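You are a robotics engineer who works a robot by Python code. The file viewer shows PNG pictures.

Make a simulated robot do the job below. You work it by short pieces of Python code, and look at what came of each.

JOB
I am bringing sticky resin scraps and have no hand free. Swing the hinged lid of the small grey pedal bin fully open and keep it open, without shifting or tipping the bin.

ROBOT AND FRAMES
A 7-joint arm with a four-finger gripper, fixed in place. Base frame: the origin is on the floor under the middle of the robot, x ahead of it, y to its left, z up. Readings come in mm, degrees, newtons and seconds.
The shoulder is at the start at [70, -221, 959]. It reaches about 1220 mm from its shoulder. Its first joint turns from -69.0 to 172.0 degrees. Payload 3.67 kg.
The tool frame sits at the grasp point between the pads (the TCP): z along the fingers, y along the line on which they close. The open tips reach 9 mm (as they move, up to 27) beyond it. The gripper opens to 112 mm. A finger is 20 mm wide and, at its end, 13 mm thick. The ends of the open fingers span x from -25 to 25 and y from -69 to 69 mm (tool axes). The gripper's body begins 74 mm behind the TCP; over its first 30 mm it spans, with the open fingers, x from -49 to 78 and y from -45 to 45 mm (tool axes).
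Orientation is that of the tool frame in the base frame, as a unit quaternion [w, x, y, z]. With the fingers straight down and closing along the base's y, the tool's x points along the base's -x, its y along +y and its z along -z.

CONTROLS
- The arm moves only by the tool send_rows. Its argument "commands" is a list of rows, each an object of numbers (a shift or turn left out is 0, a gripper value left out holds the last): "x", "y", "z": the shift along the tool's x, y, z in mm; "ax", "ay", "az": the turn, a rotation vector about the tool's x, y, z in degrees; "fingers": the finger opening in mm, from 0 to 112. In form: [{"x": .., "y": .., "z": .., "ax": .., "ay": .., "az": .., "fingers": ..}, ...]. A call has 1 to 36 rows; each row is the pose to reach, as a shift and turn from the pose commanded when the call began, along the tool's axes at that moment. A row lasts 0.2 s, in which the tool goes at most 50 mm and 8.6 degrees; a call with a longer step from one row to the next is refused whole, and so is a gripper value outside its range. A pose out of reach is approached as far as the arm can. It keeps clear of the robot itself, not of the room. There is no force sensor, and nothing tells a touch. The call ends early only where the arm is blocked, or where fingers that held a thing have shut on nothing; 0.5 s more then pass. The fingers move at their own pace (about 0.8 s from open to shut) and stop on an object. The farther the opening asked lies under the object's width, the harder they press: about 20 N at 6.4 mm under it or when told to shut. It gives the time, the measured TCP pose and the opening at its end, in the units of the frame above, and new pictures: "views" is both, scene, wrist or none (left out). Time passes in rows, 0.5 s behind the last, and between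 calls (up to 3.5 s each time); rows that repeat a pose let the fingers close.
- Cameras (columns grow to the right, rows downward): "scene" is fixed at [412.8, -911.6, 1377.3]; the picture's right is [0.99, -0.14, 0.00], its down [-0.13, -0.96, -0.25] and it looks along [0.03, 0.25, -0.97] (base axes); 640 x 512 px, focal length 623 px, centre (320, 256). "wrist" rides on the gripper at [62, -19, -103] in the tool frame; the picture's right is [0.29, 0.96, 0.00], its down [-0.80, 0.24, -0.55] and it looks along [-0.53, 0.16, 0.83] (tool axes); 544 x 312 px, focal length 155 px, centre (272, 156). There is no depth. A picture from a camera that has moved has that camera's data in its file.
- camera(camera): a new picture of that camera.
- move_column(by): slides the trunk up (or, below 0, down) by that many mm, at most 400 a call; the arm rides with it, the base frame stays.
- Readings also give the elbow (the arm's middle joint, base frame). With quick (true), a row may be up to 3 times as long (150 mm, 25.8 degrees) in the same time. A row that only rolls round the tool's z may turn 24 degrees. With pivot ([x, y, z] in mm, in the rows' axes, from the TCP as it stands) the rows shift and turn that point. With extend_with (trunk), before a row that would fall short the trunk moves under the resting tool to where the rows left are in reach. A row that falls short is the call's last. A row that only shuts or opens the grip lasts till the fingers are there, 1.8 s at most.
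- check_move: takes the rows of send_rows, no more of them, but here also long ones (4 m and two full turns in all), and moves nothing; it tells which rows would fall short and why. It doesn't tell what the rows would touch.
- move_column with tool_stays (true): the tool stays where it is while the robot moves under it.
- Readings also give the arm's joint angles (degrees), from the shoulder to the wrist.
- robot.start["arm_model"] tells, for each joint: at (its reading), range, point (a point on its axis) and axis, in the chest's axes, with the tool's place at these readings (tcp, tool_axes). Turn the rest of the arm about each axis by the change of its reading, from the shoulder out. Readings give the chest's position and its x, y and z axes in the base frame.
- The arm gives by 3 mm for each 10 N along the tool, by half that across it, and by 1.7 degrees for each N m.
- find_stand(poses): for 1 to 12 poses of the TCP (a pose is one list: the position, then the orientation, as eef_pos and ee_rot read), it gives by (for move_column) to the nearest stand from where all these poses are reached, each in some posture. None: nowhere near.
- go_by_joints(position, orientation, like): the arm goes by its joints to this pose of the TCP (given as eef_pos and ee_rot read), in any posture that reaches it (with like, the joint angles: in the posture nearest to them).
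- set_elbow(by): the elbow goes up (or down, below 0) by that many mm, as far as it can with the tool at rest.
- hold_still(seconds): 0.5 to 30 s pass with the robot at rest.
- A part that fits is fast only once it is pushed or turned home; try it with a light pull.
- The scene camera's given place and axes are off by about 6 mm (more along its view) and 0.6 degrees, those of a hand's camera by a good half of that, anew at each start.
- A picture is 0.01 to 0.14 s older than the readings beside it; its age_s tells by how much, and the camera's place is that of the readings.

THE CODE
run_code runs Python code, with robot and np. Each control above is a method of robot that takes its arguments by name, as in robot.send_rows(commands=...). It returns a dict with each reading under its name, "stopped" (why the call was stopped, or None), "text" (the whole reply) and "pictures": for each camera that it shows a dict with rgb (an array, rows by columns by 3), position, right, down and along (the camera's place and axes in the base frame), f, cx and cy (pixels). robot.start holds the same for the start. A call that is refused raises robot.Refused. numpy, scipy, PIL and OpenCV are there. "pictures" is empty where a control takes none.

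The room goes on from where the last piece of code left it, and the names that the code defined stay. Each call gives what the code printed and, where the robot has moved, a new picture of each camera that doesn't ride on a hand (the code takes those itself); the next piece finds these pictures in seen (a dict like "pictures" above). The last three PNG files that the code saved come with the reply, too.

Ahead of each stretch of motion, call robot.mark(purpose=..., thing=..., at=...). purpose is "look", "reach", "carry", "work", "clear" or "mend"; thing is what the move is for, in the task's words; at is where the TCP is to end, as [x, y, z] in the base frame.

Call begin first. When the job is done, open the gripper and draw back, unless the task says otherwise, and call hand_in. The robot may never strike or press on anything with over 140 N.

Request:
begin()

```text
The code runs in /workdir/runs/start0.
clock: 0.0
eef_pos: [380.0, -530.0, 797.9]
ee_rot: [0.0, 0.001, 1.0, 0.0]
grip_width: 111.8
joint angles: [169.5, 16.2, -42.1, 136.3, -10.9, -25.4, -34.5]
elbow: [188.5, -390.0, 1435.5]
trunk travel left (down, up): [-407.0, 433.0]
chest position: [-0.3, -0.3, 958.6]
chest axes: [[1.0, -0.0002, -0.0001], [0.0002, 1.0, 0.0005], [0.0001, -0.0005, 1.0]]
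at 0 s; pictures: scene
```

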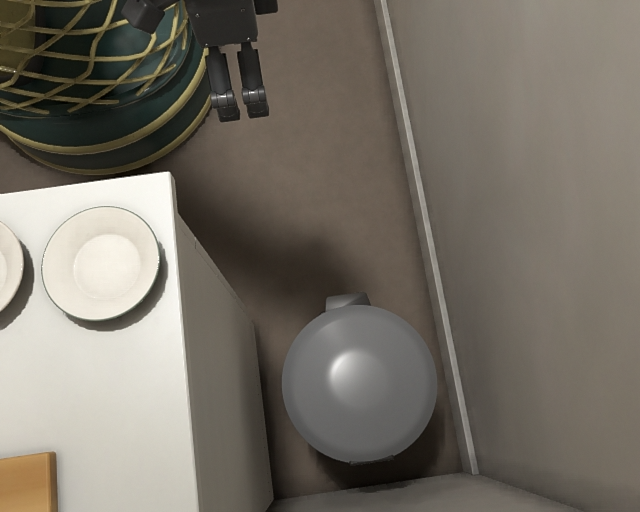

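```python
import numpy as np, cv2
from PIL import Image
print(robot.start.keys())
print(robot.start['text'])
print(robot.start['arm_model'])
s=robot.camera(camera='scene'); w=robot.camera(camera='wrist')
for r in (s,w):
    for k,p in r['pictures'].items():
        print(k,{a:b for a,b in p.items() if a!='rgb'})
        im=Image.fromarray(p['rgb']); im.resize((im.width*2,im.height*2),Image.LANCZOS).save(k+'0.png')
S0=s['pictures']['scene']; W0=w['pictures']['wrist']
Image.fromarray(S0['rgb']).crop((250,260,490,500)).resize((1200,1200),Image.BICUBIC).save('bin0.png')
```

```text
dict_keys(['stopped', 'text', 'clock', 'eef_pos', 'ee_rot', 'grip_width', 'joint angles', 'elbow', 'trunk travel left (down, up)', 'chest position', 'chest axes', 'pictures', 'arm_model'])
clock: 0.0
eef_pos: [380.0, -530.0, 797.9]
ee_rot: [0.0, 0.001, 1.0, 0.0]
grip_width: 111.8
joint angles: [169.5, 16.2, -42.1, 136.3, -10.9, -25.4, -34.5]
elbow: [188.5, -390.0, 1435.5]
trunk travel left (down, up): [-407.0, 433.0]
chest position: [-0.3, -0.3, 958.6]
chest axes: [[1.0, -0.0002, -0.0001], [0.0002, 1.0, 0.0005], [0.0001, -0.0005, 1.0]]
{'at': [169.51, 16.18, -42.09, 136.32, -10.86, -25.44, -34.53], 'range': [[-66.0, 170.0], [-23.0, 147.0], [-147.0, 147.0], [2.0, 144.0], [-164.0, 164.0], [-115.0, 115.0], [-172.0, 172.0]], 'point': [[69.9, -135.7, 0.2], [69.9, -221.0, 0.2], [97.2, -264.4, 147.5], [186.2, -389.2, 479.7], [263.4, -450.6, 356.4], [379.0, -530.1, 61.7], [379.0, -530.1, 6.7]], 'axis': [[0.0, -1.0, 0.0005], [0.9833, -0.0001, -0.182], [0.1748, -0.2781, 0.9445], [0.6967, 0.7128, 0.081], [0.354, -0.2435, -0.903], [-0.5666, -0.824, 0.0], [0.0001, -0.0001, -1.0]], 'slides': [False, False, False, False, False, False, False], 'tcp': [379.0, -530.1, -159.8], 'tool_axes': [[-1.0, -0.0002, -0.0001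], [-0.0002, 1.0, -0.0001], [0.0001, -0.0001, -1.0]]}
scene {'position': array([ 412.8, -911.6, 1377.3]), 'right': array([ 0.9906, -0.1368,  0.    ]), 'down': array([-0.1325, -0.9595, -0.2487]), 'along': array([ 0.034 ,  0.2464, -0.9686]), 'f': 622.6, 'cx': 320.0, 'cy': 256.0, 'age_s': 0.111}
wrist {'position': array([ 318.6, -549.6,  901.5]), 'right': array([-2.872e-01,  9.579e-01, -6.000e-04]), 'down': array([0.7977, 0.2395, 0.5535]), 'along': array([ 0.5303,  0.1585, -0.8329]), 'f': 155.4, 'cx': 272.0, 'cy': 156.0, 'age_s': 0.028}
at 0 s; pictures: scene0.png, wrist0.png, bin0.png
```

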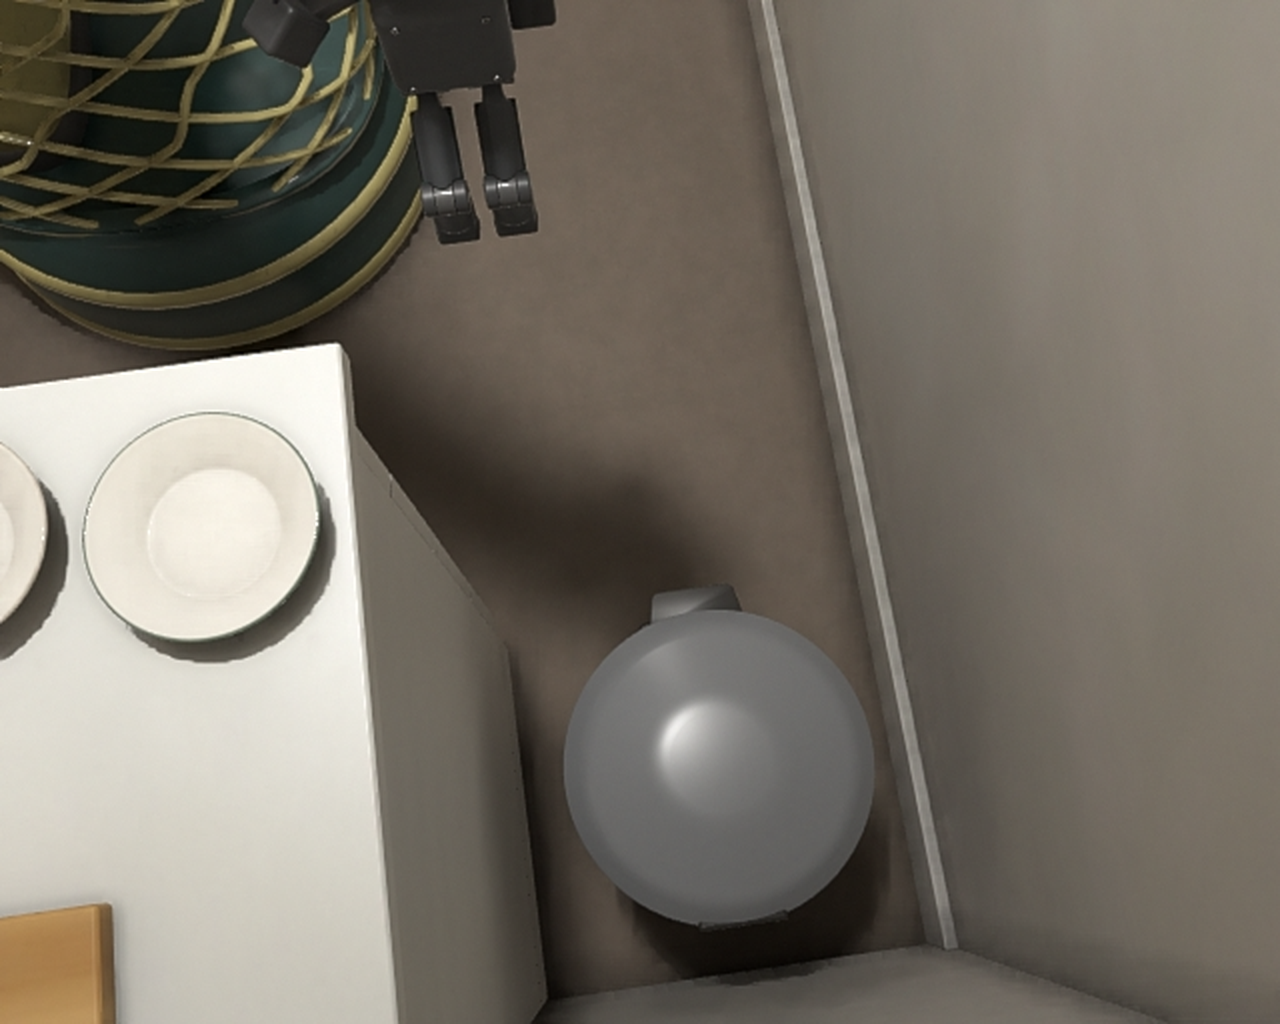

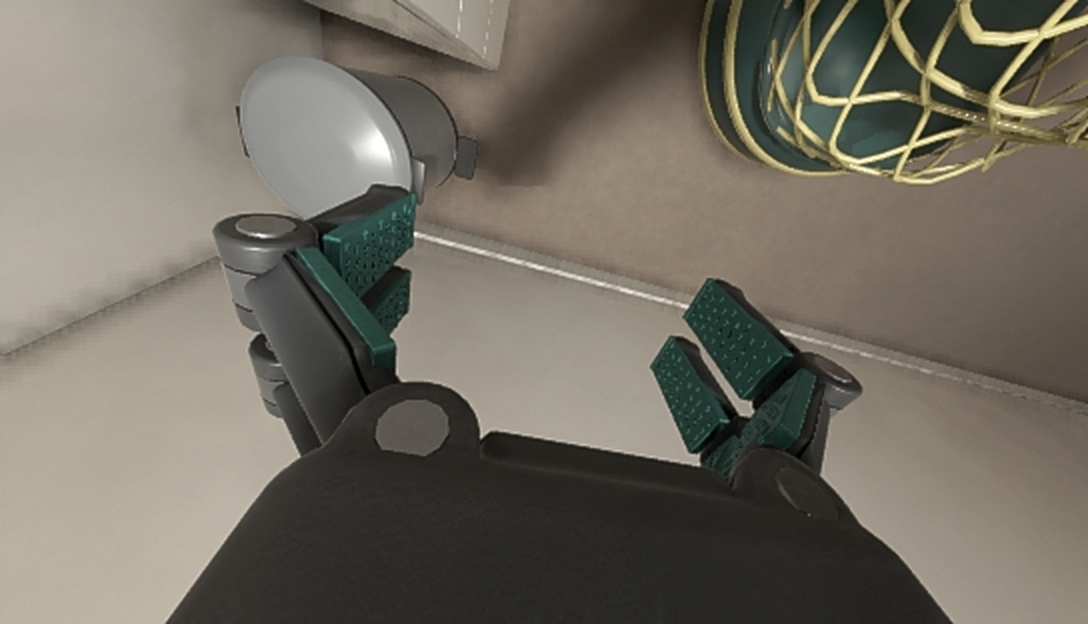

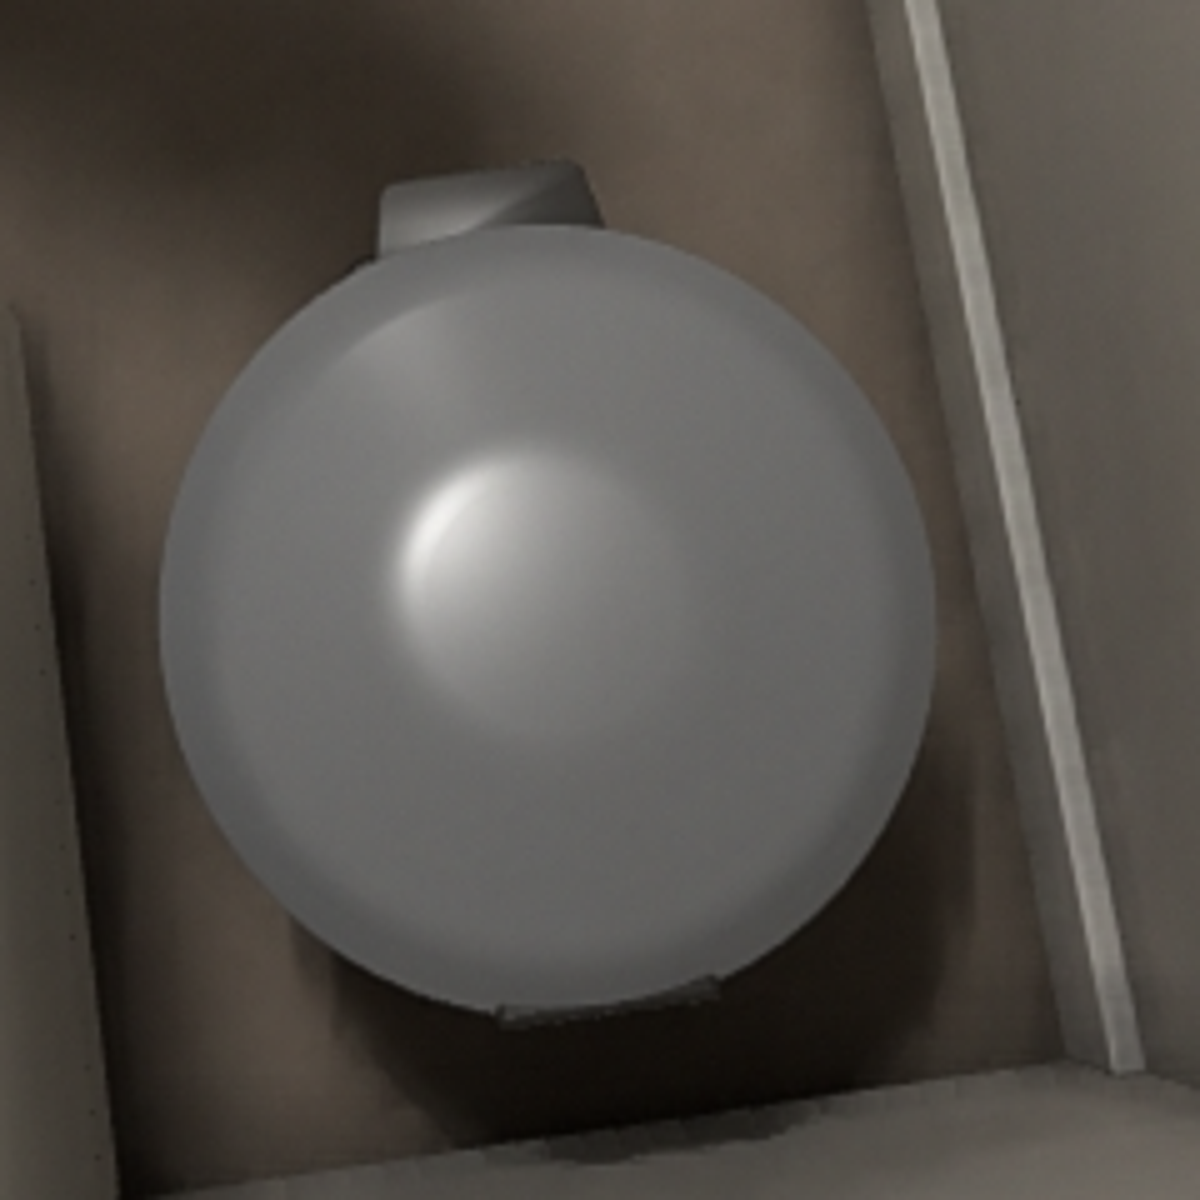

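```python
Image.fromarray(W0['rgb']).crop((100,10,260,130)).resize((1280,960),Image.BICUBIC).save('wbin0.png')
def ray(p,u,v):
    d=p['along']+p['right']*(u-p['cx'])/p['f']+p['down']*(v-p['cy'])/p['f']
    return np.array(p['position'],float),d/np.linalg.norm(d)
def atz(p,u,v,z):
    o,d=ray(p,u,v); return o+d*(z-o[2])/d[2]
def proj(p,X):
    X=np.asarray(X,float)-p['position']
    zz=X@p['along']
    return np.stack([p['cx']+p['f']*(X@p['right'])/zz,p['cy']+p['f']*(X@p['down'])/zz],-1)
def tri(*obs):
    A=np.zeros((3,3));b=np.zeros(3)
    rs=[ray(*o) for o in obs]
    for o,d in rs:
        M=np.eye(3)-np.outer(d,d);A+=M;b+=M@o
    X=np.linalg.solve(A,b)
    return X,[np.linalg.norm(np.cross(X-o,d)) for o,d in rs]
np.set_printoptions(precision=1,suppress=True)
print('tab -x corner',tri((S0,327,297),(W0,212.5,81.5)))
print('tab +x corner',tri((S0,366,292),(W0,211,100)))
print('hinge -x',tri((S0,350,464),(W0,118.5,53.5)))
print('hinge +x',tri((S0,394,458),(W0,123,78)))
print('pedal',atz(W0,237,69,20),atz(W0,236,90,20),atz(W0,229,69,20))
print('wall floor',atz(S0,463,472,0),atz(S0,274,498,0),atz(S0,425,260,0),atz(S0,254,322,0))
```

```text
tab -x corner (array([ 452.2, -718.1,  329.7]), [np.float64(0.7180162696660206), np.float64(0.7180162696660845)])
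tab +x corner (array([ 518.2, -718.7,  325.4]), [np.float64(1.2199998781547523), np.float64(1.2199998781548123)])
hinge -x (array([ 451.1, -990.5,  343.7]), [np.float64(1.5865569972894842), np.float64(1.5865569972894533)])
hinge +x (array([ 520.8, -991.1,  345. ]), [np.float64(1.0335099054588393), np.float64(1.0335099054587555)])
pedal [ 433.1 -697.2   20. ] [ 531.6 -685.9   20. ] [ 444.5 -735.2   20. ]
wall floor [  694.2 -1065.5     0. ] [  295.5 -1062.2     0. ] [ 697.  -603.3    0. ] [ 295.1 -691.2    0. ]
at 0 s; pictures: wbin0.png
```

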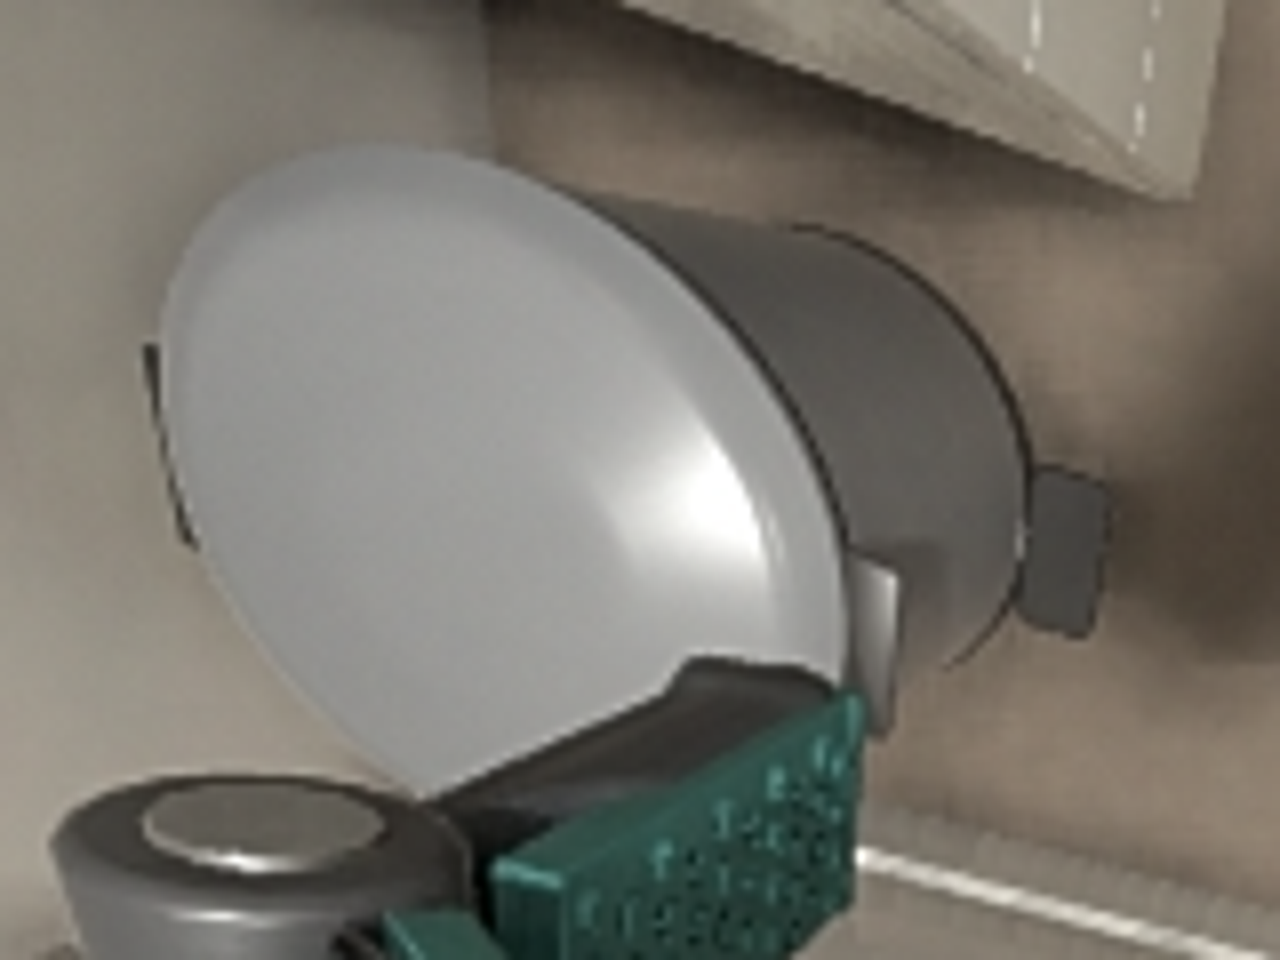

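```python
from scipy.optimize import least_squares
from scipy.ndimage import map_coordinates, gaussian_filter
from scipy.spatial.transform import Rotation as Rot
def avg(cam,n=8):
    ps=[robot.camera(camera=cam)['pictures'][cam] for _ in range(n)]
    p=dict(ps[0]); p['rgb']=np.mean([q['rgb'].astype(float) for q in ps],0).round().astype(np.uint8); return p
S0=avg('scene'); W0=avg('wrist')
# outline points read from zooms
sp=np.array([(160,620),(175,510),(230,385),(310,300),(700,258),(800,325),(890,450),(935,610),(915,750),(850,875),(770,955),(400,985),(290,915),(200,790),(540,225)])/5+[250,260]-0.5
wp=np.array([(163,370),(175,290),(230,200),(370,145),(500,165),(600,215),(700,300),(780,400),(830,500),(848,600),(215,580),(290,680),(400,780)])/8+[100,10]-0.5
def res(q):
    r=[]
    for p,pts in ((S0,sp),(W0,wp)):
        for u,v in pts:
            X=atz(p,u,v,q[2]); r.append(np.hypot(*(X[:2]-q[:2]))-q[3])
    return r
f=least_squares(res,[485,-860,340,125]); print(f.x,np.array(f.fun))
for z in (330,340,350):
    print(z,'tab',atz(S0,250+385/5-.5,260+187/5-.5,z),atz(S0,250+580/5-.5,260+160/5-.5,z),'hinge',atz(S0,250+500/5-.5,260+1028/5-.5,z),atz(S0,250+722/5-.5,260+997/5-.5,z))
for z in (700,750,800,850,900): print('counter',atz(S0,171,172,z),atz(S0,199,510,z))
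o,d=ray(W0,0,178); print('corner',o+d*(-1065-o[1])/d[1])
print('base',atz(S0,110,175,0),atz(S0,205,118,0),atz(S0,20,152,0))
print(robot.camera(camera='scene')['text'])
```

```text
[ 483.9 -865.5  340.1  127.7] [-0.6 -1.1 -0.1  0.2 -1.  -1.6 -2.9 -1.3 -1.4 -0.5  1.  -0.   0.3 -0.5
 -1.2 -0.3 -0.8 -1.2 -1.5 -0.7 -0.2  0.   1.8  3.6  2.6  3.3  1.6  2.7]
330 tab [ 450.7 -718.1  330. ] [ 518.1 -718.   330. ] hinge [ 449.1 -993.6  330. ] [ 521.  -993.9  330. ]
340 tab [ 450.3 -720.   340. ] [ 517.1 -719.8  340. ] hinge [ 448.7 -992.8  340. ] [ 519.9 -993.2  340. ]
350 tab [ 450.  -721.8  350. ] [ 516.1 -721.7  350. ] hinge [ 448.4 -992.   350. ] [ 518.9 -992.4  350. ]
counter [ 278.7 -615.6  700. ] [ 278.2 -986.6  700. ]
counter [ 288.6 -637.5  750. ] [ 288.2 -981.   750. ]
counter [ 298.5 -659.3  800. ] [ 298.1 -975.5  800. ]
counter [ 308.4 -681.2  850. ] [ 308. -970.  850.]
counter [ 318.3 -703.   900. ] [ 318.  -964.4  900. ]
corner [  716.5 -1065.    639.8]
base [  -3.4 -297.6   -0. ] [ 232.5 -181.3    0. ] [-212.9 -209.5    0. ]
taken
at 0 s; pictures: none, as the robot has not moved
```

```python
def Rp(phi):
    c,s=np.cos(np.radians(phi)),np.sin(np.radians(phi))
    return np.array([[-1,0,0],[0,s,-c],[0,-c,-s]],float).T
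def q2R(q): return Rot.from_quat([q[1],q[2],q[3],q[0]]).as_matrix()
cmd=[np.array(robot.start['eef_pos'],float),q2R(robot.start['ee_rot'])]
def mkrows(poses,fing=None):
    rows=[]
    for i,(p,R) in enumerate(poses):
        d=cmd[1].T@(np.array(p)-cmd[0]); a=Rot.from_matrix(cmd[1].T@R).as_rotvec(degrees=True)
        r=dict(zip(('x','y','z','ax','ay','az'),map(float,[*d,*a])))
        if fing is not None: r['fingers']=float(fing[i] if hasattr(fing,'__len__') else fing)
        rows.append(r)
    return rows
def go(poses,fing=None,views='both'):
    r=robot.send_rows(commands=mkrows(poses,fing),views=views)
    print(r['text'])
    if r['stopped'] is None: cmd[0],cmd[1]=np.array(poses[-1][0],float),poses[-1][1]
    return r
def ease(n,a=0.25):
    t=np.arange(1,n+1)/n; v=1/(1-a)
    return np.where(t<a,v*t*t/(2*a),np.where(t>1-a,1-v*(1-t)**2/(2*a),v*(t-a/2)))
PRE=np.array([484,-655,305.])
P0=cmd[0].copy()
app=[(P0+(PRE-P0)*s,Rp(90-82*s)) for s in ease(17)]
arc=[]
for th,ph in ((0,8),(20,12),(40,22),(60,34),(80,45),(100,52)):
    t=np.radians(th); c=np.array([484,-990+260*np.cos(t),330+260*np.sin(t)])
    R=Rp(ph); arc.append((c-R@np.array([0,-13,27.]),R))
print(robot.check_move(commands=mkrows(app+arc,0))['text'])
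print(robot.check_move(commands=mkrows(app,0)))
```

```text
every row is in reach
{'stopped': None, 'text': 'every row is in reach', 'every row is in reach': '', 'pictures': {}}
at 0 s; pictures: scene
```

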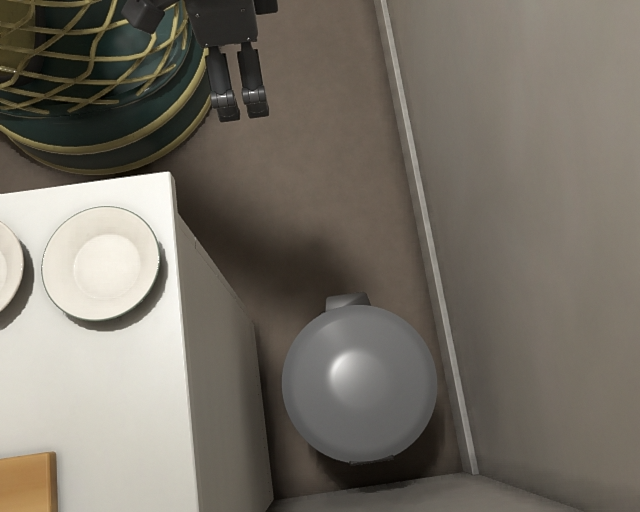

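```python
robot.mark(purpose='reach',thing='front tab of the hinged lid of the grey pedal bin',at=PRE.tolist())
r=go(app,0)
S1=avg('scene'); W1=avg('wrist')
def save(p,name,box=None,k=2):
    im=Image.fromarray(p['rgb'])
    if box: im=im.crop(box)
    im.resize((im.width*k,im.height*k),Image.BICUBIC).save(name)
save(W1,'w1.png',None,3); save(S1,'s1.png',(240,200,480,480),4)
```

```text
clock: 4.0
eef_pos: [481.9, -655.4, 303.4]
ee_rot: [0.002, 0.0, 0.755, -0.656]
grip_width: 0.0
joint angles: [70.2, -3.5, -29.2, 86.7, 93.2, 53.4, -74.4]
elbow: [548.2, -202.8, 754.1]
joints allow a turn about the tool's z of: [250.0, -90.0]
trunk travel left (down, up): [-407.0, 433.0]
chest position: [0.9, -0.4, 960.0]
chest axes: [[1.0, 0.0, -0.0002], [0.0, 1.0, 0.0003], [0.0002, -0.0003, 1.0]]
at 4 s; pictures: scene, w1.png, s1.png
```

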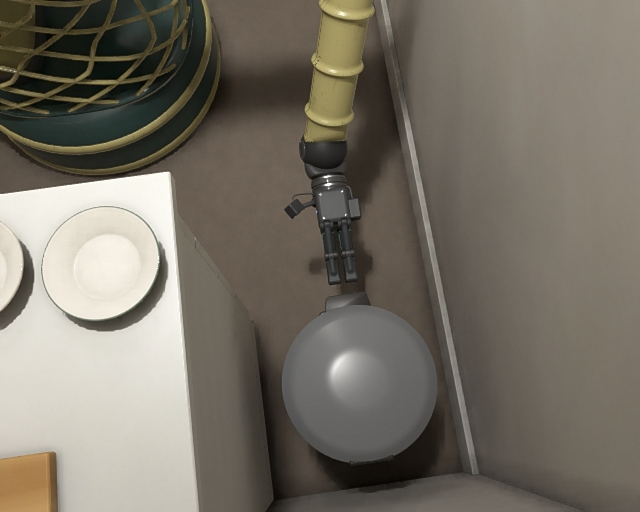

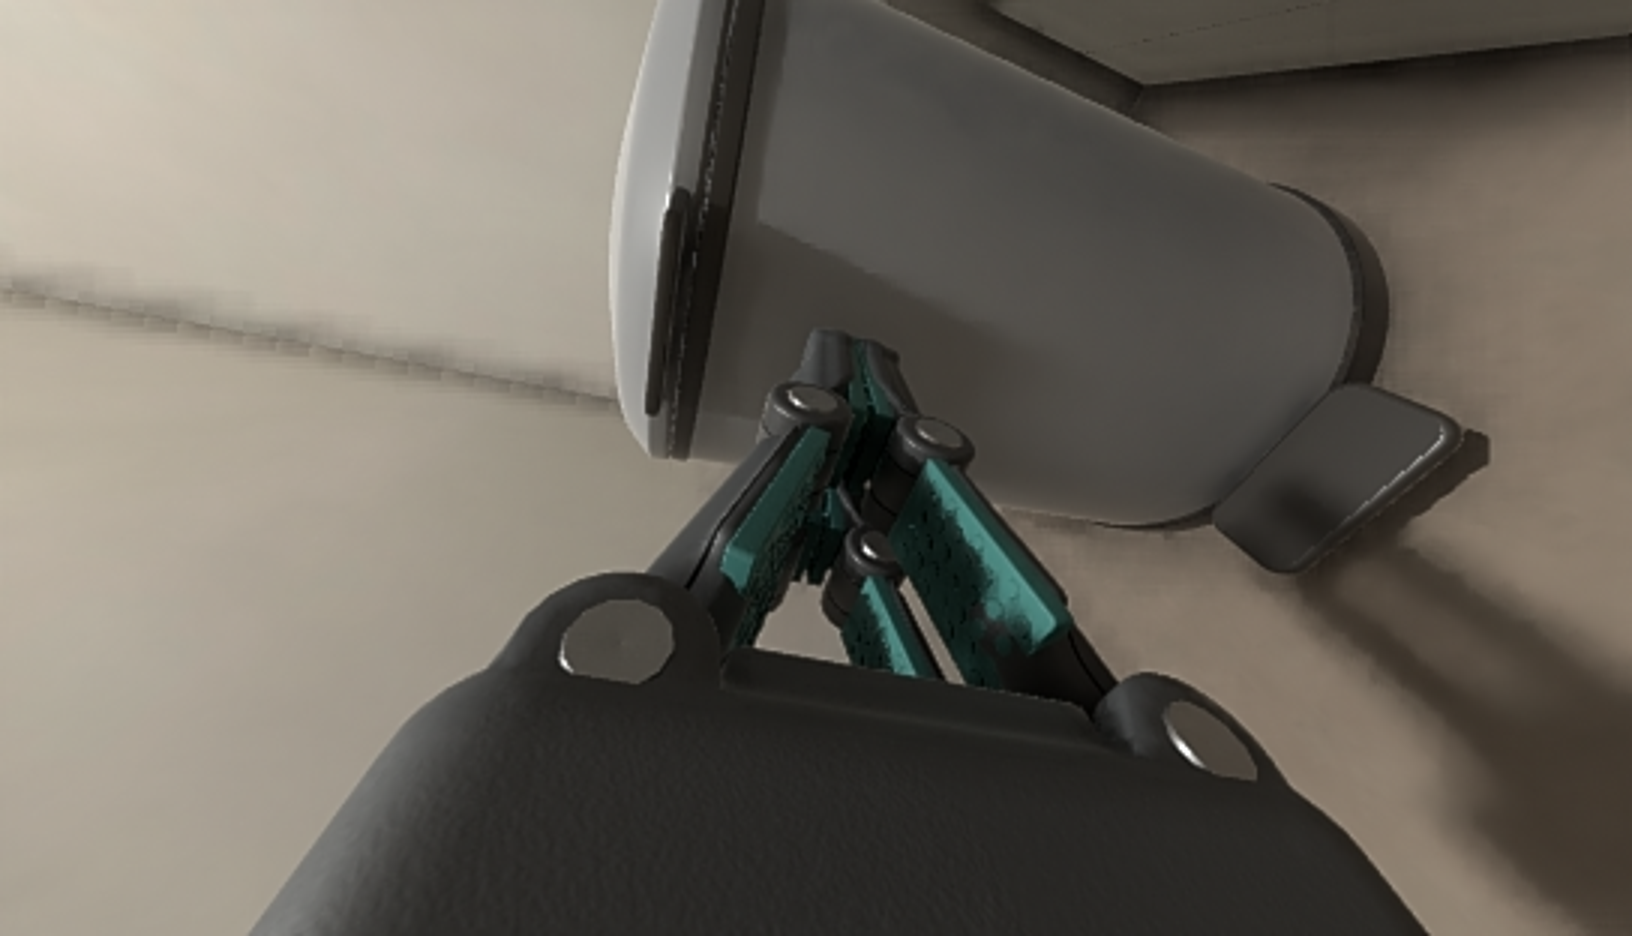

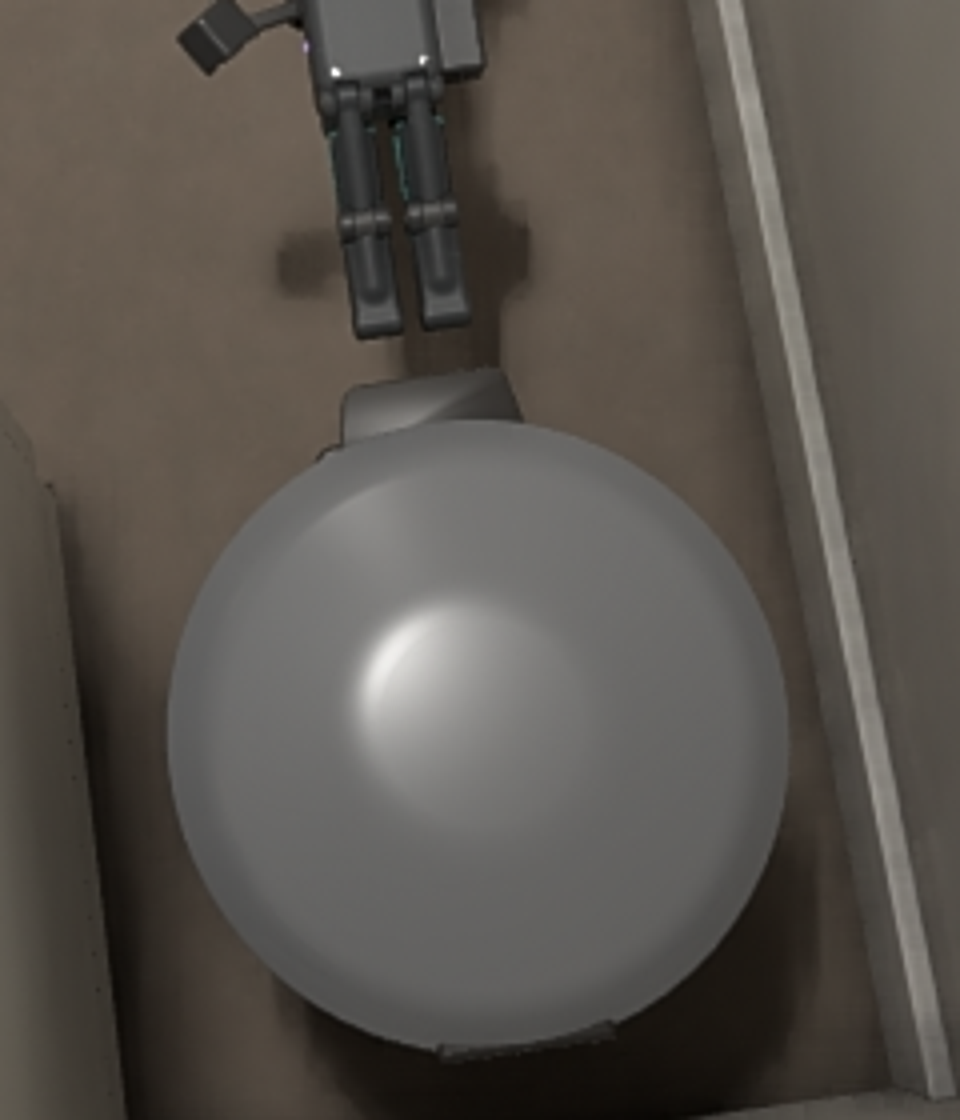

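```python
def gam(p,g=0.6):
    q=dict(p); q['rgb']=(255*(p['rgb']/255.)**g).astype(np.uint8); return q
save(gam(W1),'w1z.png',(190,40,330,170),9)
print(W1['position'])
T1=np.array(r['eef_pos']);R1=q2R(r['ee_rot'])
for x in (-25,25):
    for y in (0,-13):
        X=T1+R1@np.array([x,y,27.]); print(x,y,X,(proj(S1,X)+.5-[240,200])*4,(proj(W1,X)+.5)*3)
print('tab -x',tri((S0,326.5,297),(W1,672/3-.5,207/3-.5)))
print('tab +x',tri((S0,365.5,291.5),(W1,652/3-.5,416/3-.5)))
print('tab -x',tri((W0,100+898/8-.5,10+570/8-.5),(W1,672/3-.5,207/3-.5)))
print('tab +x',tri((W0,100+888/8-.5,10+735/8-.5),(W1,652/3-.5,416/3-.5)))
print('pedal',tri((W0,100+1110/8-.5,10+482/8-.5),(W1,1462/3-.5,425/3-.5)),tri((W0,100+1090/8-.5,10+640/8-.5),(W1,1285/3-.5,575/3-.5)))
print('cab/wall corner',atz(W1,1142/3-.5,87/3-.5,0))
```

```text
[ 419.1 -556.   336.7]
-25 0 [ 507.  -682.1  299.7] [461.7 305.6] [796.8 475.7]
-25 -13 [ 506.9 -683.9  312.6] [463.8 303.3] [759.2 466.5]
25 0 [ 457.  -682.2  299.6] [350.  321.1] [843.9 335.6]
25 -13 [ 456.9 -684.   312.4] [350.8 318.9] [799.4 322.1]
tab -x (array([ 446.9, -723. ,  352.7]), [np.float64(2.9413260686675478), np.float64(2.941326068667612)])
tab +x (array([ 516.6, -721.5,  351.1]), [np.float64(0.7072093408475921), np.float64(0.707209340847692)])
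tab -x (array([ 444.4, -714. ,  351.9]), [np.float64(1.7300308067721306), np.float64(1.7300308067721162)])
tab +x (array([ 513.1, -713.3,  350.6]), [np.float64(0.500258483938424), np.float64(0.5002584839383231)])
pedal (array([ 432.4, -689.3,   25.9]), [np.float64(1.3878300855831844), np.float64(1.3878300855831986)]) (array([ 526.5, -687.5,   24.4]), [np.float64(2.0207890980442356), np.float64(2.020789098044188)])
cab/wall corner [  285.5 -1052.2     0. ]
at 4 s; pictures: w1z.png
```

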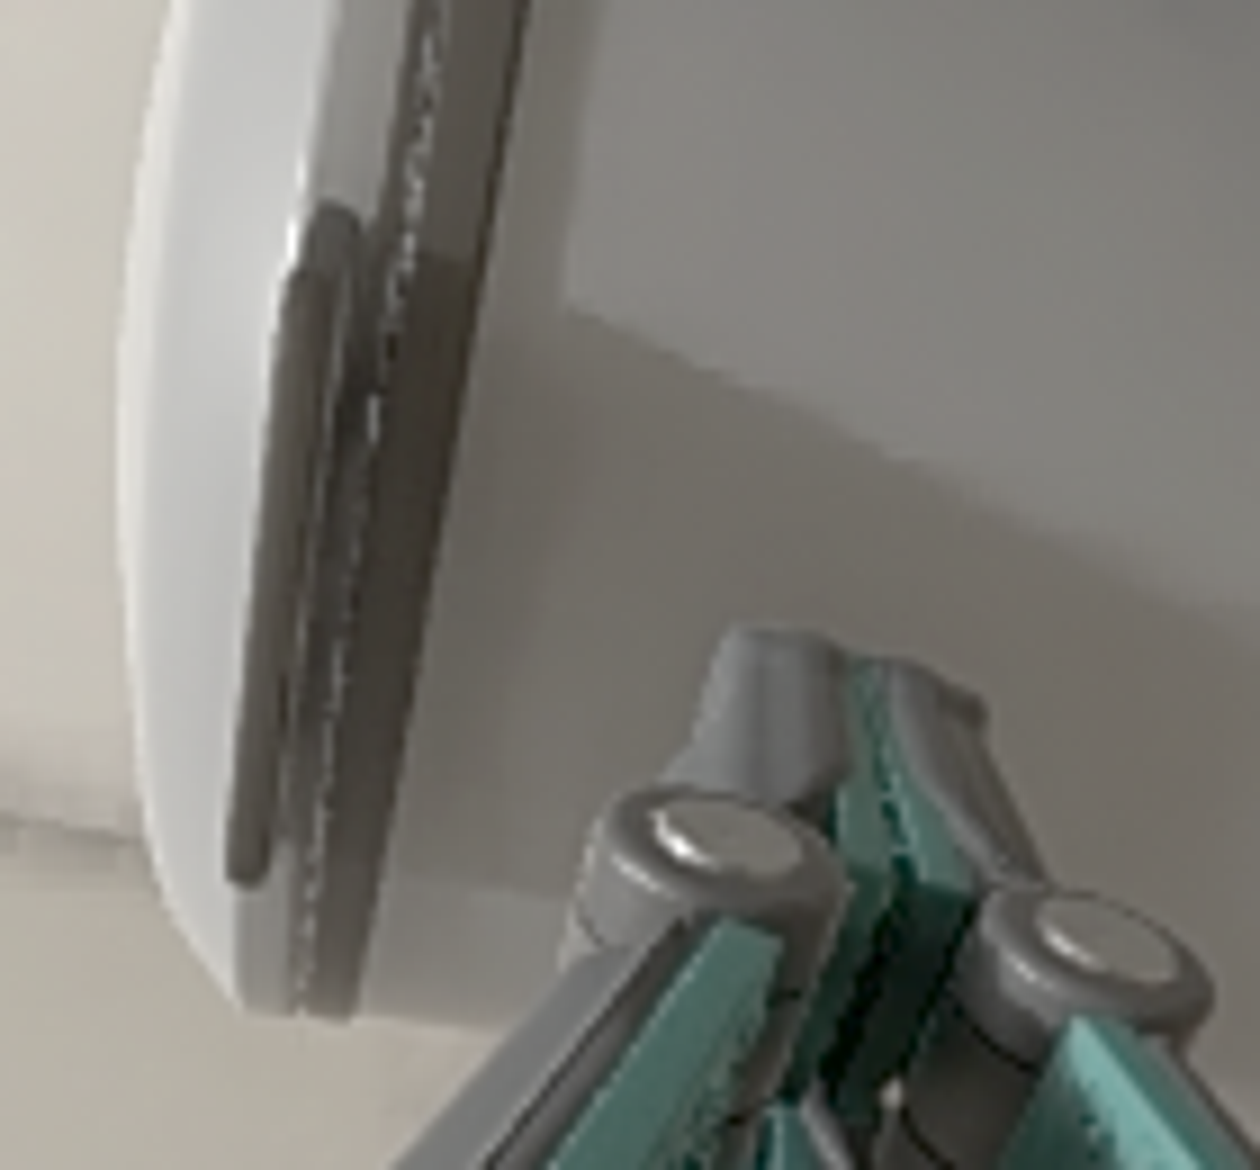

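```python
def corr(p,e):
    A=np.stack([p['right'],p['down'],p['along']],1)
    B=A@Rot.from_rotvec(np.radians(e[3:])).as_matrix()
    q=dict(p); q['position']=p['position']+A@e[:3]; q['right'],q['down'],q['along']=B.T; return q
def Z(u,v,k,o=(0,0)): return np.array([o[0]+u/k-.5,o[1]+v/k-.5])
T0=np.array(robot.start['eef_pos']);R0=q2R(robot.start['ee_rot'])
def circ_d(p,pts,c,Rr):
    a=np.linspace(0,2*np.pi,3000); C=proj(p,np.stack([c[0]+Rr*np.cos(a),c[1]+Rr*np.sin(a),c[2]+0*a],1))
    out=[]
    for q in pts:
        i=np.argmin(((C[:-1]-q)**2).sum(1)); t=C[i+1]-C[i]; t/=np.linalg.norm(t); d=q-C[i]; out.append(t[0]*d[1]-t[1]*d[0])
    return np.array(out)
names='cx cy R zl ty tw tz hy hz hw wy cabx kx ky kz bx by bz ox oy oz py pw pz'.split()
x0=[482,-858,127,352,-714,35,354,-985,348,36,-1056,290,25,12,-20,27,36,-78,25,68,-38,-688,48,25]
def res(v):
    es,ew=v[:6],v[6:12]; g=dict(zip(names,v[12:])); s=corr(S0,es);w0=corr(W0,ew);w1=corr(W1,ew)
    r=[es/[4,4,7,.4,.4,.4],ew/[2.5,2.5,4,.25,.25,.25]]
    def P(p,X,uv,sg=.6): r.append((proj(p,X)-uv)/sg)
    t1=lambda *a:T1+R1@np.array(a,float); t0=lambda *a:T0+R0@np.array(a,float)
    P(s,t1(25,-11,27),Z(356,340,4,(240,200)));P(s,t1(-25,-11,27),Z(471,324,4,(240,200)))
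    P(w1,t1(25,0,27),Z(870,660,9,(190,40)))
    P(w1,t1(g['kx'],-g['ky'],g['kz']),Z(812,402,3));P(w1,t1(g['kx'],g['ky'],g['kz']),Z(937,437,3))
    P(w1,t1(g['bx'],-g['by'],g['bz']),Z(618,641,3),1.5);P(w1,t1(g['bx'],g['by'],g['bz']),Z(1212,740,3),1.5)
    P(w0,t0(g['kx'],-g['ky']-56,g['oz']),Z(265,226,2),1.5);P(w0,t0(g['kx'],g['ky']+56,g['oz']),Z(832,372,2),1.5)
    r.append(np.array([(g['kx']-26)/2,(g['bx']-28)/4,g['ox']-25,g['oy']-68]))
    for sg,a,b,c in ((-1,Z(383,185,5,(250,260)),Z(898,570,8,(100,10)),Z(303,272,9,(190,40))),(1,Z(582,158,5,(250,260)),Z(888,735,8,(100,10)),Z(245,887,9,(190,40)))):
        X=[g['cx']+sg*g['tw'],g['ty'],g['tz']]; P(s,X,a);P(w0,X,b);P(w1,X,c)
    for sg,a,b in ((-1,Z(500,1028,5,(250,260)),Z(143,345,8,(100,10))),(1,Z(722,997,5,(250,260)),Z(183,545,8,(100,10)))):
        X=[g['cx']+sg*g['hw'],g['hy'],g['hz']]; P(s,X,a);P(w0,X,b)
    for sg,b,c in ((-1,Z(1110,482,8,(100,10)),Z(1462,425,3)),(1,Z(1090,640,8,(100,10)),Z(1285,575,3))):
        X=[g['cx']+sg*g['pw'],g['py'],g['pz']]; P(w0,X,b,1);P(w1,X,c,1.5)
    X=[g['cabx'],g['wy'],0];P(s,X,Z(548,998,2),1);P(w1,X,Z(1142,87,3),1)
    c=[g['cx'],g['cy'],g['zl']]
    r.append(circ_d(s,sp,c,g['R'])/.7); r.append(circ_d(w0,wp[3:10],c,g['R'])/.7); r.append(np.array([(g['zl']-g['tz']+2)/3]))
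    return np.concatenate(r)
f=least_squares(res,np.r_[np.zeros(12),x0])
ES,EW=f.x[:6],f.x[6:12]; G=dict(zip(names,f.x[12:].round(1)))
sd=np.sqrt(np.diag(np.linalg.inv(f.jac.T@f.jac)))
print(ES,EW); print({k:(float(G[k]),float(round(s,1))) for k,s in zip(names,sd[12:])}); print(f.fun)
w1=corr(W1,EW)
def oncyl(p,uv,Rr):
    o,d=ray(p,*uv); oc=o[:2]-[G['cx'],G['cy']]; a=d[:2]@d[:2]; b=oc@d[:2]; c=oc@oc-Rr**2
    return o+d*(-b-np.sqrt(b*b-a*c))/a
for nm,uv in (('lid side top',(320,100)),('lid bottom',(395,100)),('gap',(425,100)),('ring bottom',(508,100))): print(nm,oncyl(w1,Z(*uv,9,(190,40)),G['R']))
for nm,uv in (('tab top',(262,500)),('tab bottom',(303,500))):
    o,d=ray(w1,*Z(*uv,9,(190,40))); print(nm,o+d*(G['ty']-o[1])/d[1])
```

```text
[-1.5 -1.4  4.7  0.3 -0.1  0.3] [-3.1 -0.8  2.8  0.1 -0.1  0.3]
{'cx': (478.9, 0.6), 'cy': (-857.8, 1.2), 'R': (124.9, 0.7), 'zl': (352.7, 2.2), 'ty': (-714.3, 0.9), 'tw': (34.0, 0.4), 'tz': (353.7, 0.7), 'hy': (-982.2, 1.9), 'hz': (357.8, 3.3), 'hw': (34.5, 0.6), 'wy': (-1051.2, 2.6), 'cabx': (289.0, 2.0), 'kx': (25.4, 0.7), 'ky': (12.5, 0.3), 'kz': (-23.3, 1.7), 'bx': (26.6, 0.9), 'by': (27.9, 0.6), 'bz': (-77.6, 1.5), 'ox': (25.0, 1.0), 'oy': (68.0, 1.0), 'oz': (-40.8, 1.7), 'py': (-689.1, 3.3), 'pw': (45.6, 1.4), 'pz': (33.8, 7.4)}
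[-0.4 -0.3  0.7  0.9 -0.3  0.7 -1.3 -0.3  0.7  0.5 -0.3  1.1  1.5 -1.
  0.8 -1.  -2.3 -1.9 -0.4  0.2  0.3 -0.3  0.1 -0.4 -0.   0.5  1.6  0.7
  1.6  0.2 -0.3 -0.3  0.   0.  -1.5  1.2  0.5  0.3  0.2  1.1 -0.6  0.7
  0.   0.9 -1.1  0.7  0.2  0.3 -0.4 -0.8 -0.5 -0.4  0.3  0.   0.2  0.5
  0.2 -0.1 -0.2 -0.  -0.1 -0.3 -0.4  0.4  0.8  0.9 -0.3 -0.6  0.5  1.
  0.6  0.  -1.2 -0.1 -0.4  0.2  1.4 -0.   0.3 -0.4  0.2 -0.7 -0.5 -0.5
 -0.6 -0.   0.5  0.   0.3]
lid side top [ 432.  -742.   356.6]
lid bottom [ 429.9 -742.9  349.1]
gap [ 429.  -743.3  346.1]
ring bottom [ 426.6 -744.4  337.7]
tab top [ 466.3 -714.3  355.5]
tab bottom [ 465.3 -714.3  351.5]
at 4 s; pictures: none, as the robot has not moved
```

```python
HY,HZ,RAD,XC=-981.,350.,254.,481.
TIP=np.array([0,-13,27.])
def arcpose(th,rad=RAD):
    t=np.radians(th); c=np.array([XC,HY+rad*np.cos(t),HZ+rad*np.sin(t)]); R=Rp(8+0.5*max(th,0))
    return c-R@TIP,R
c0=cmd[0]+cmd[1]@TIP; print(c0)
lead=[(np.array(c)-Rp(8)@TIP,Rp(8)) for c in ((483.5,-690,316),(482.5,-703,320),(481.5,-716,326),(481,-724.5,334),(481,-727,344))]
ths=[1,4,8,13,19,25,31,37,43,49,55,60,64,67,68]
path=lead+[arcpose(t) for t in ths]
print(robot.check_move(commands=mkrows(path+[arcpose(t) for t in (80,90,100)]))['text'])
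robot.mark(purpose='work',thing='hinged lid of the grey pedal bin: swing it open by its tab',at=path[-1][0].round().tolist())
r=go(path)
S2=avg('scene'); W2=avg('wrist')
save(gam(W2,.8),'w2.png',None,3); save(gam(S2,.8),'s2.png',(240,252,500,512),4)
```

```text
[ 484.  -683.5  314.1]
every row is in reach
clock: 9.1
eef_pos: [480.3, -857.9, 593.7]
ee_rot: [0.0, 0.0, 0.913, -0.409]
grip_width: 0.0
joint angles: [114.2, 18.9, -44.0, 106.0, 30.0, 17.3, -59.0]
elbow: [524.3, -413.4, 1134.7]
joints allow a turn about the tool's z of: [310.0, -320.0]
trunk travel left (down, up): [-407.0, 433.0]
chest position: [1.1, -0.8, 959.6]
chest axes: [[1.0, -0.0001, -0.0003], [0.0001, 1.0, 0.0007], [0.0003, -0.0007, 1.0]]
at 9 s; pictures: scene, w2.png, s2.png
```

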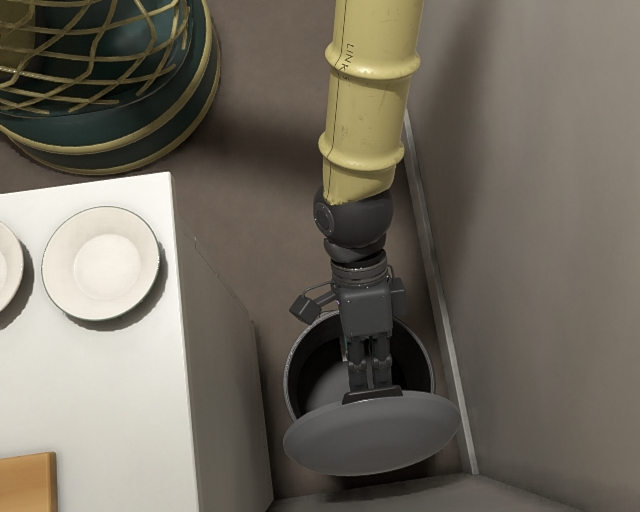

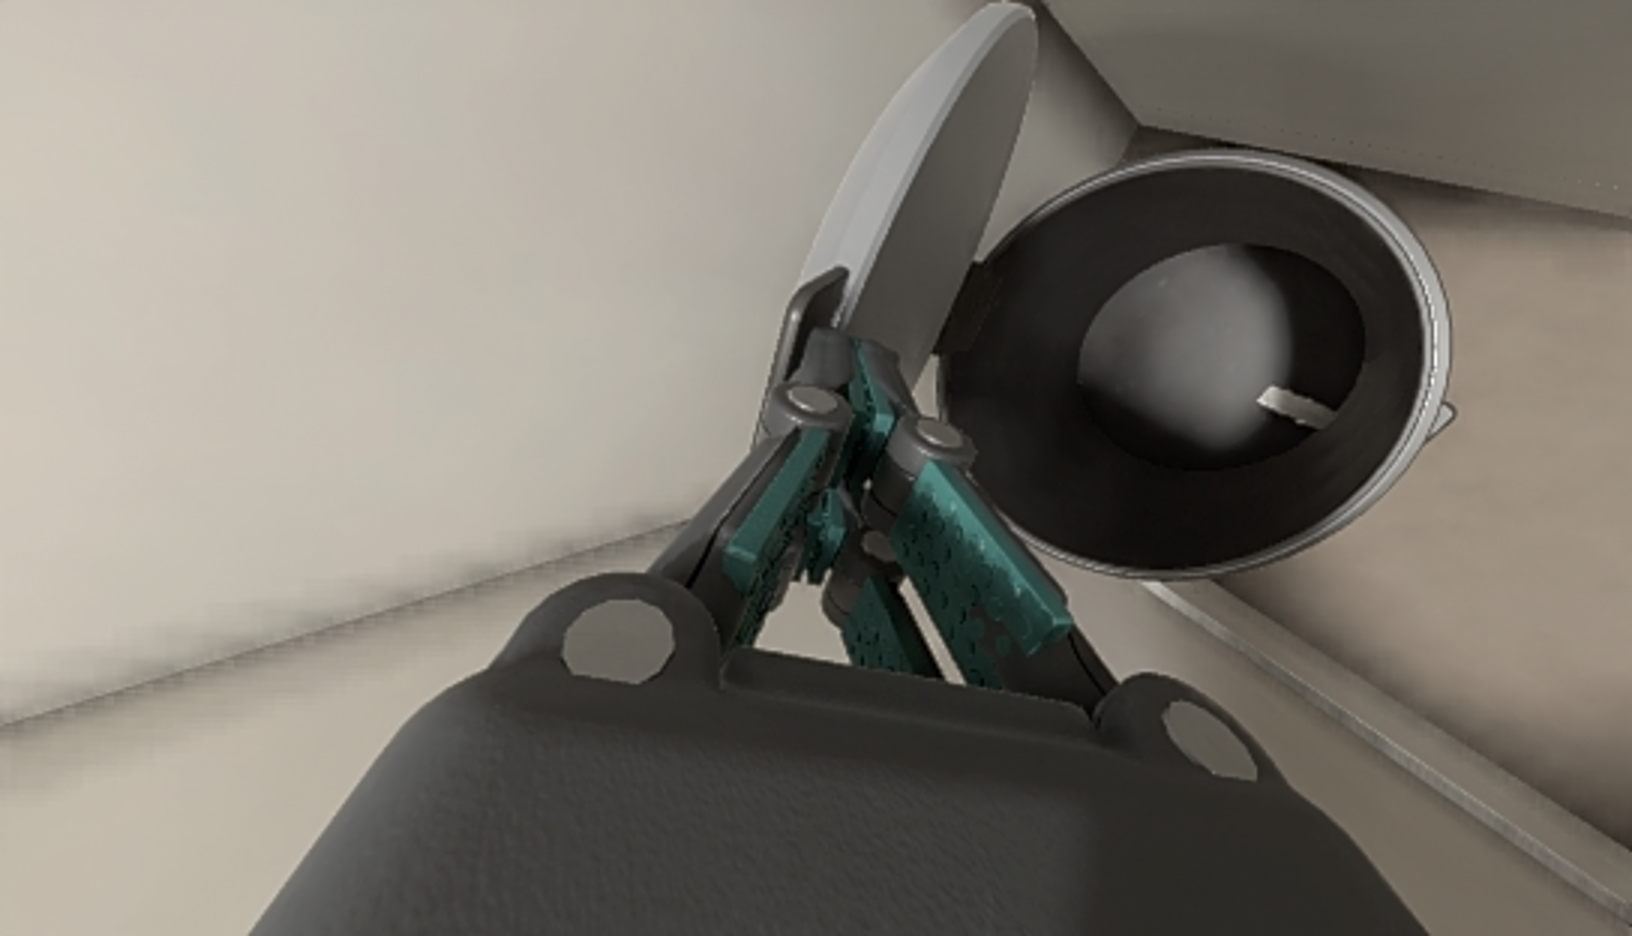

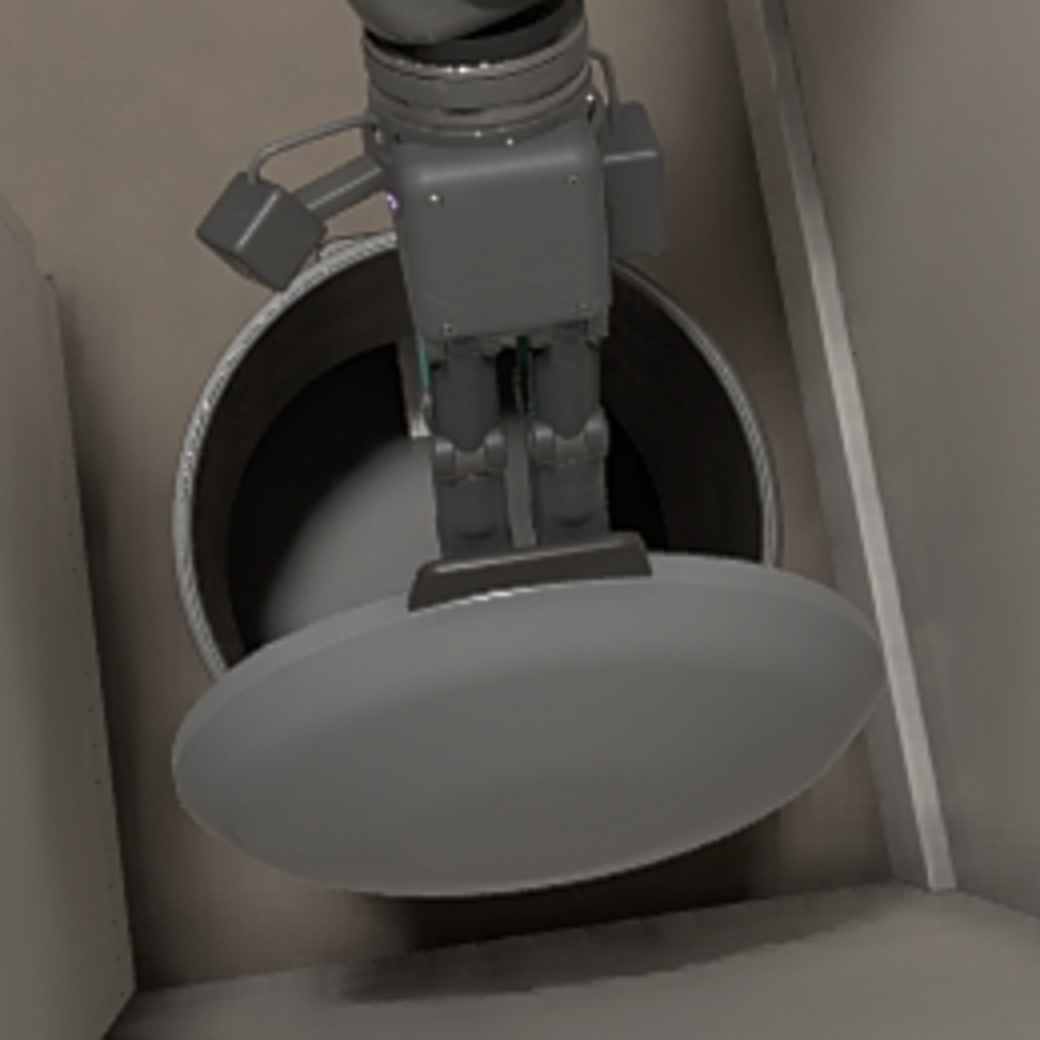

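```python
def overlay(p,e,th,name,box,k):
    q=corr(p,e); im=np.array(Image.fromarray(gam(p,.75)['rgb']).crop(box).resize(((box[2]-box[0])*k,(box[3]-box[1])*k),Image.BICUBIC))
    a=np.linspace(0,2*np.pi,72,endpoint=False)
    rim=np.stack([G['cx']+125*np.cos(a),G['cy']+125*np.sin(a),346+0*a],1)
    lid=np.vstack([rim+[0,0,3],[[G['cx']+s*34,G['ty'],353.5] for s in (-1,1)]])
    H=np.array([0,HY,HZ]); lid=Rot.from_euler('x',th,degrees=True).apply(lid-H)+H
    ped=np.array([[G['cx']+s*G['pw'],G['py'],G['pz']] for s in (-1,1)])
    for X,c in ((rim,(255,0,0)),(lid,(0,255,0)),(ped,(0,128,255))):
        for u,v in (proj(q,X)+.5-box[:2])*k: cv2.circle(im,(int(u),int(v)),2,c,-1)
    Image.fromarray(im).save(name)
overlay(S2,ES,68,'s2o.png',(260,280,480,500),5); overlay(W2,EW,68,'w2o.png',(220,0,520,220),5)
print(tri((corr(S2,ES),*Z(421,566,4,(240,252))),(corr(W2,EW),*Z(795,300,3))))
```

```text
(array([ 445.4, -880.9,  598.9]), [np.float64(2.056973790609097), np.float64(2.0569737906092156)])
at 9 s; pictures: s2o.png, w2o.png
```

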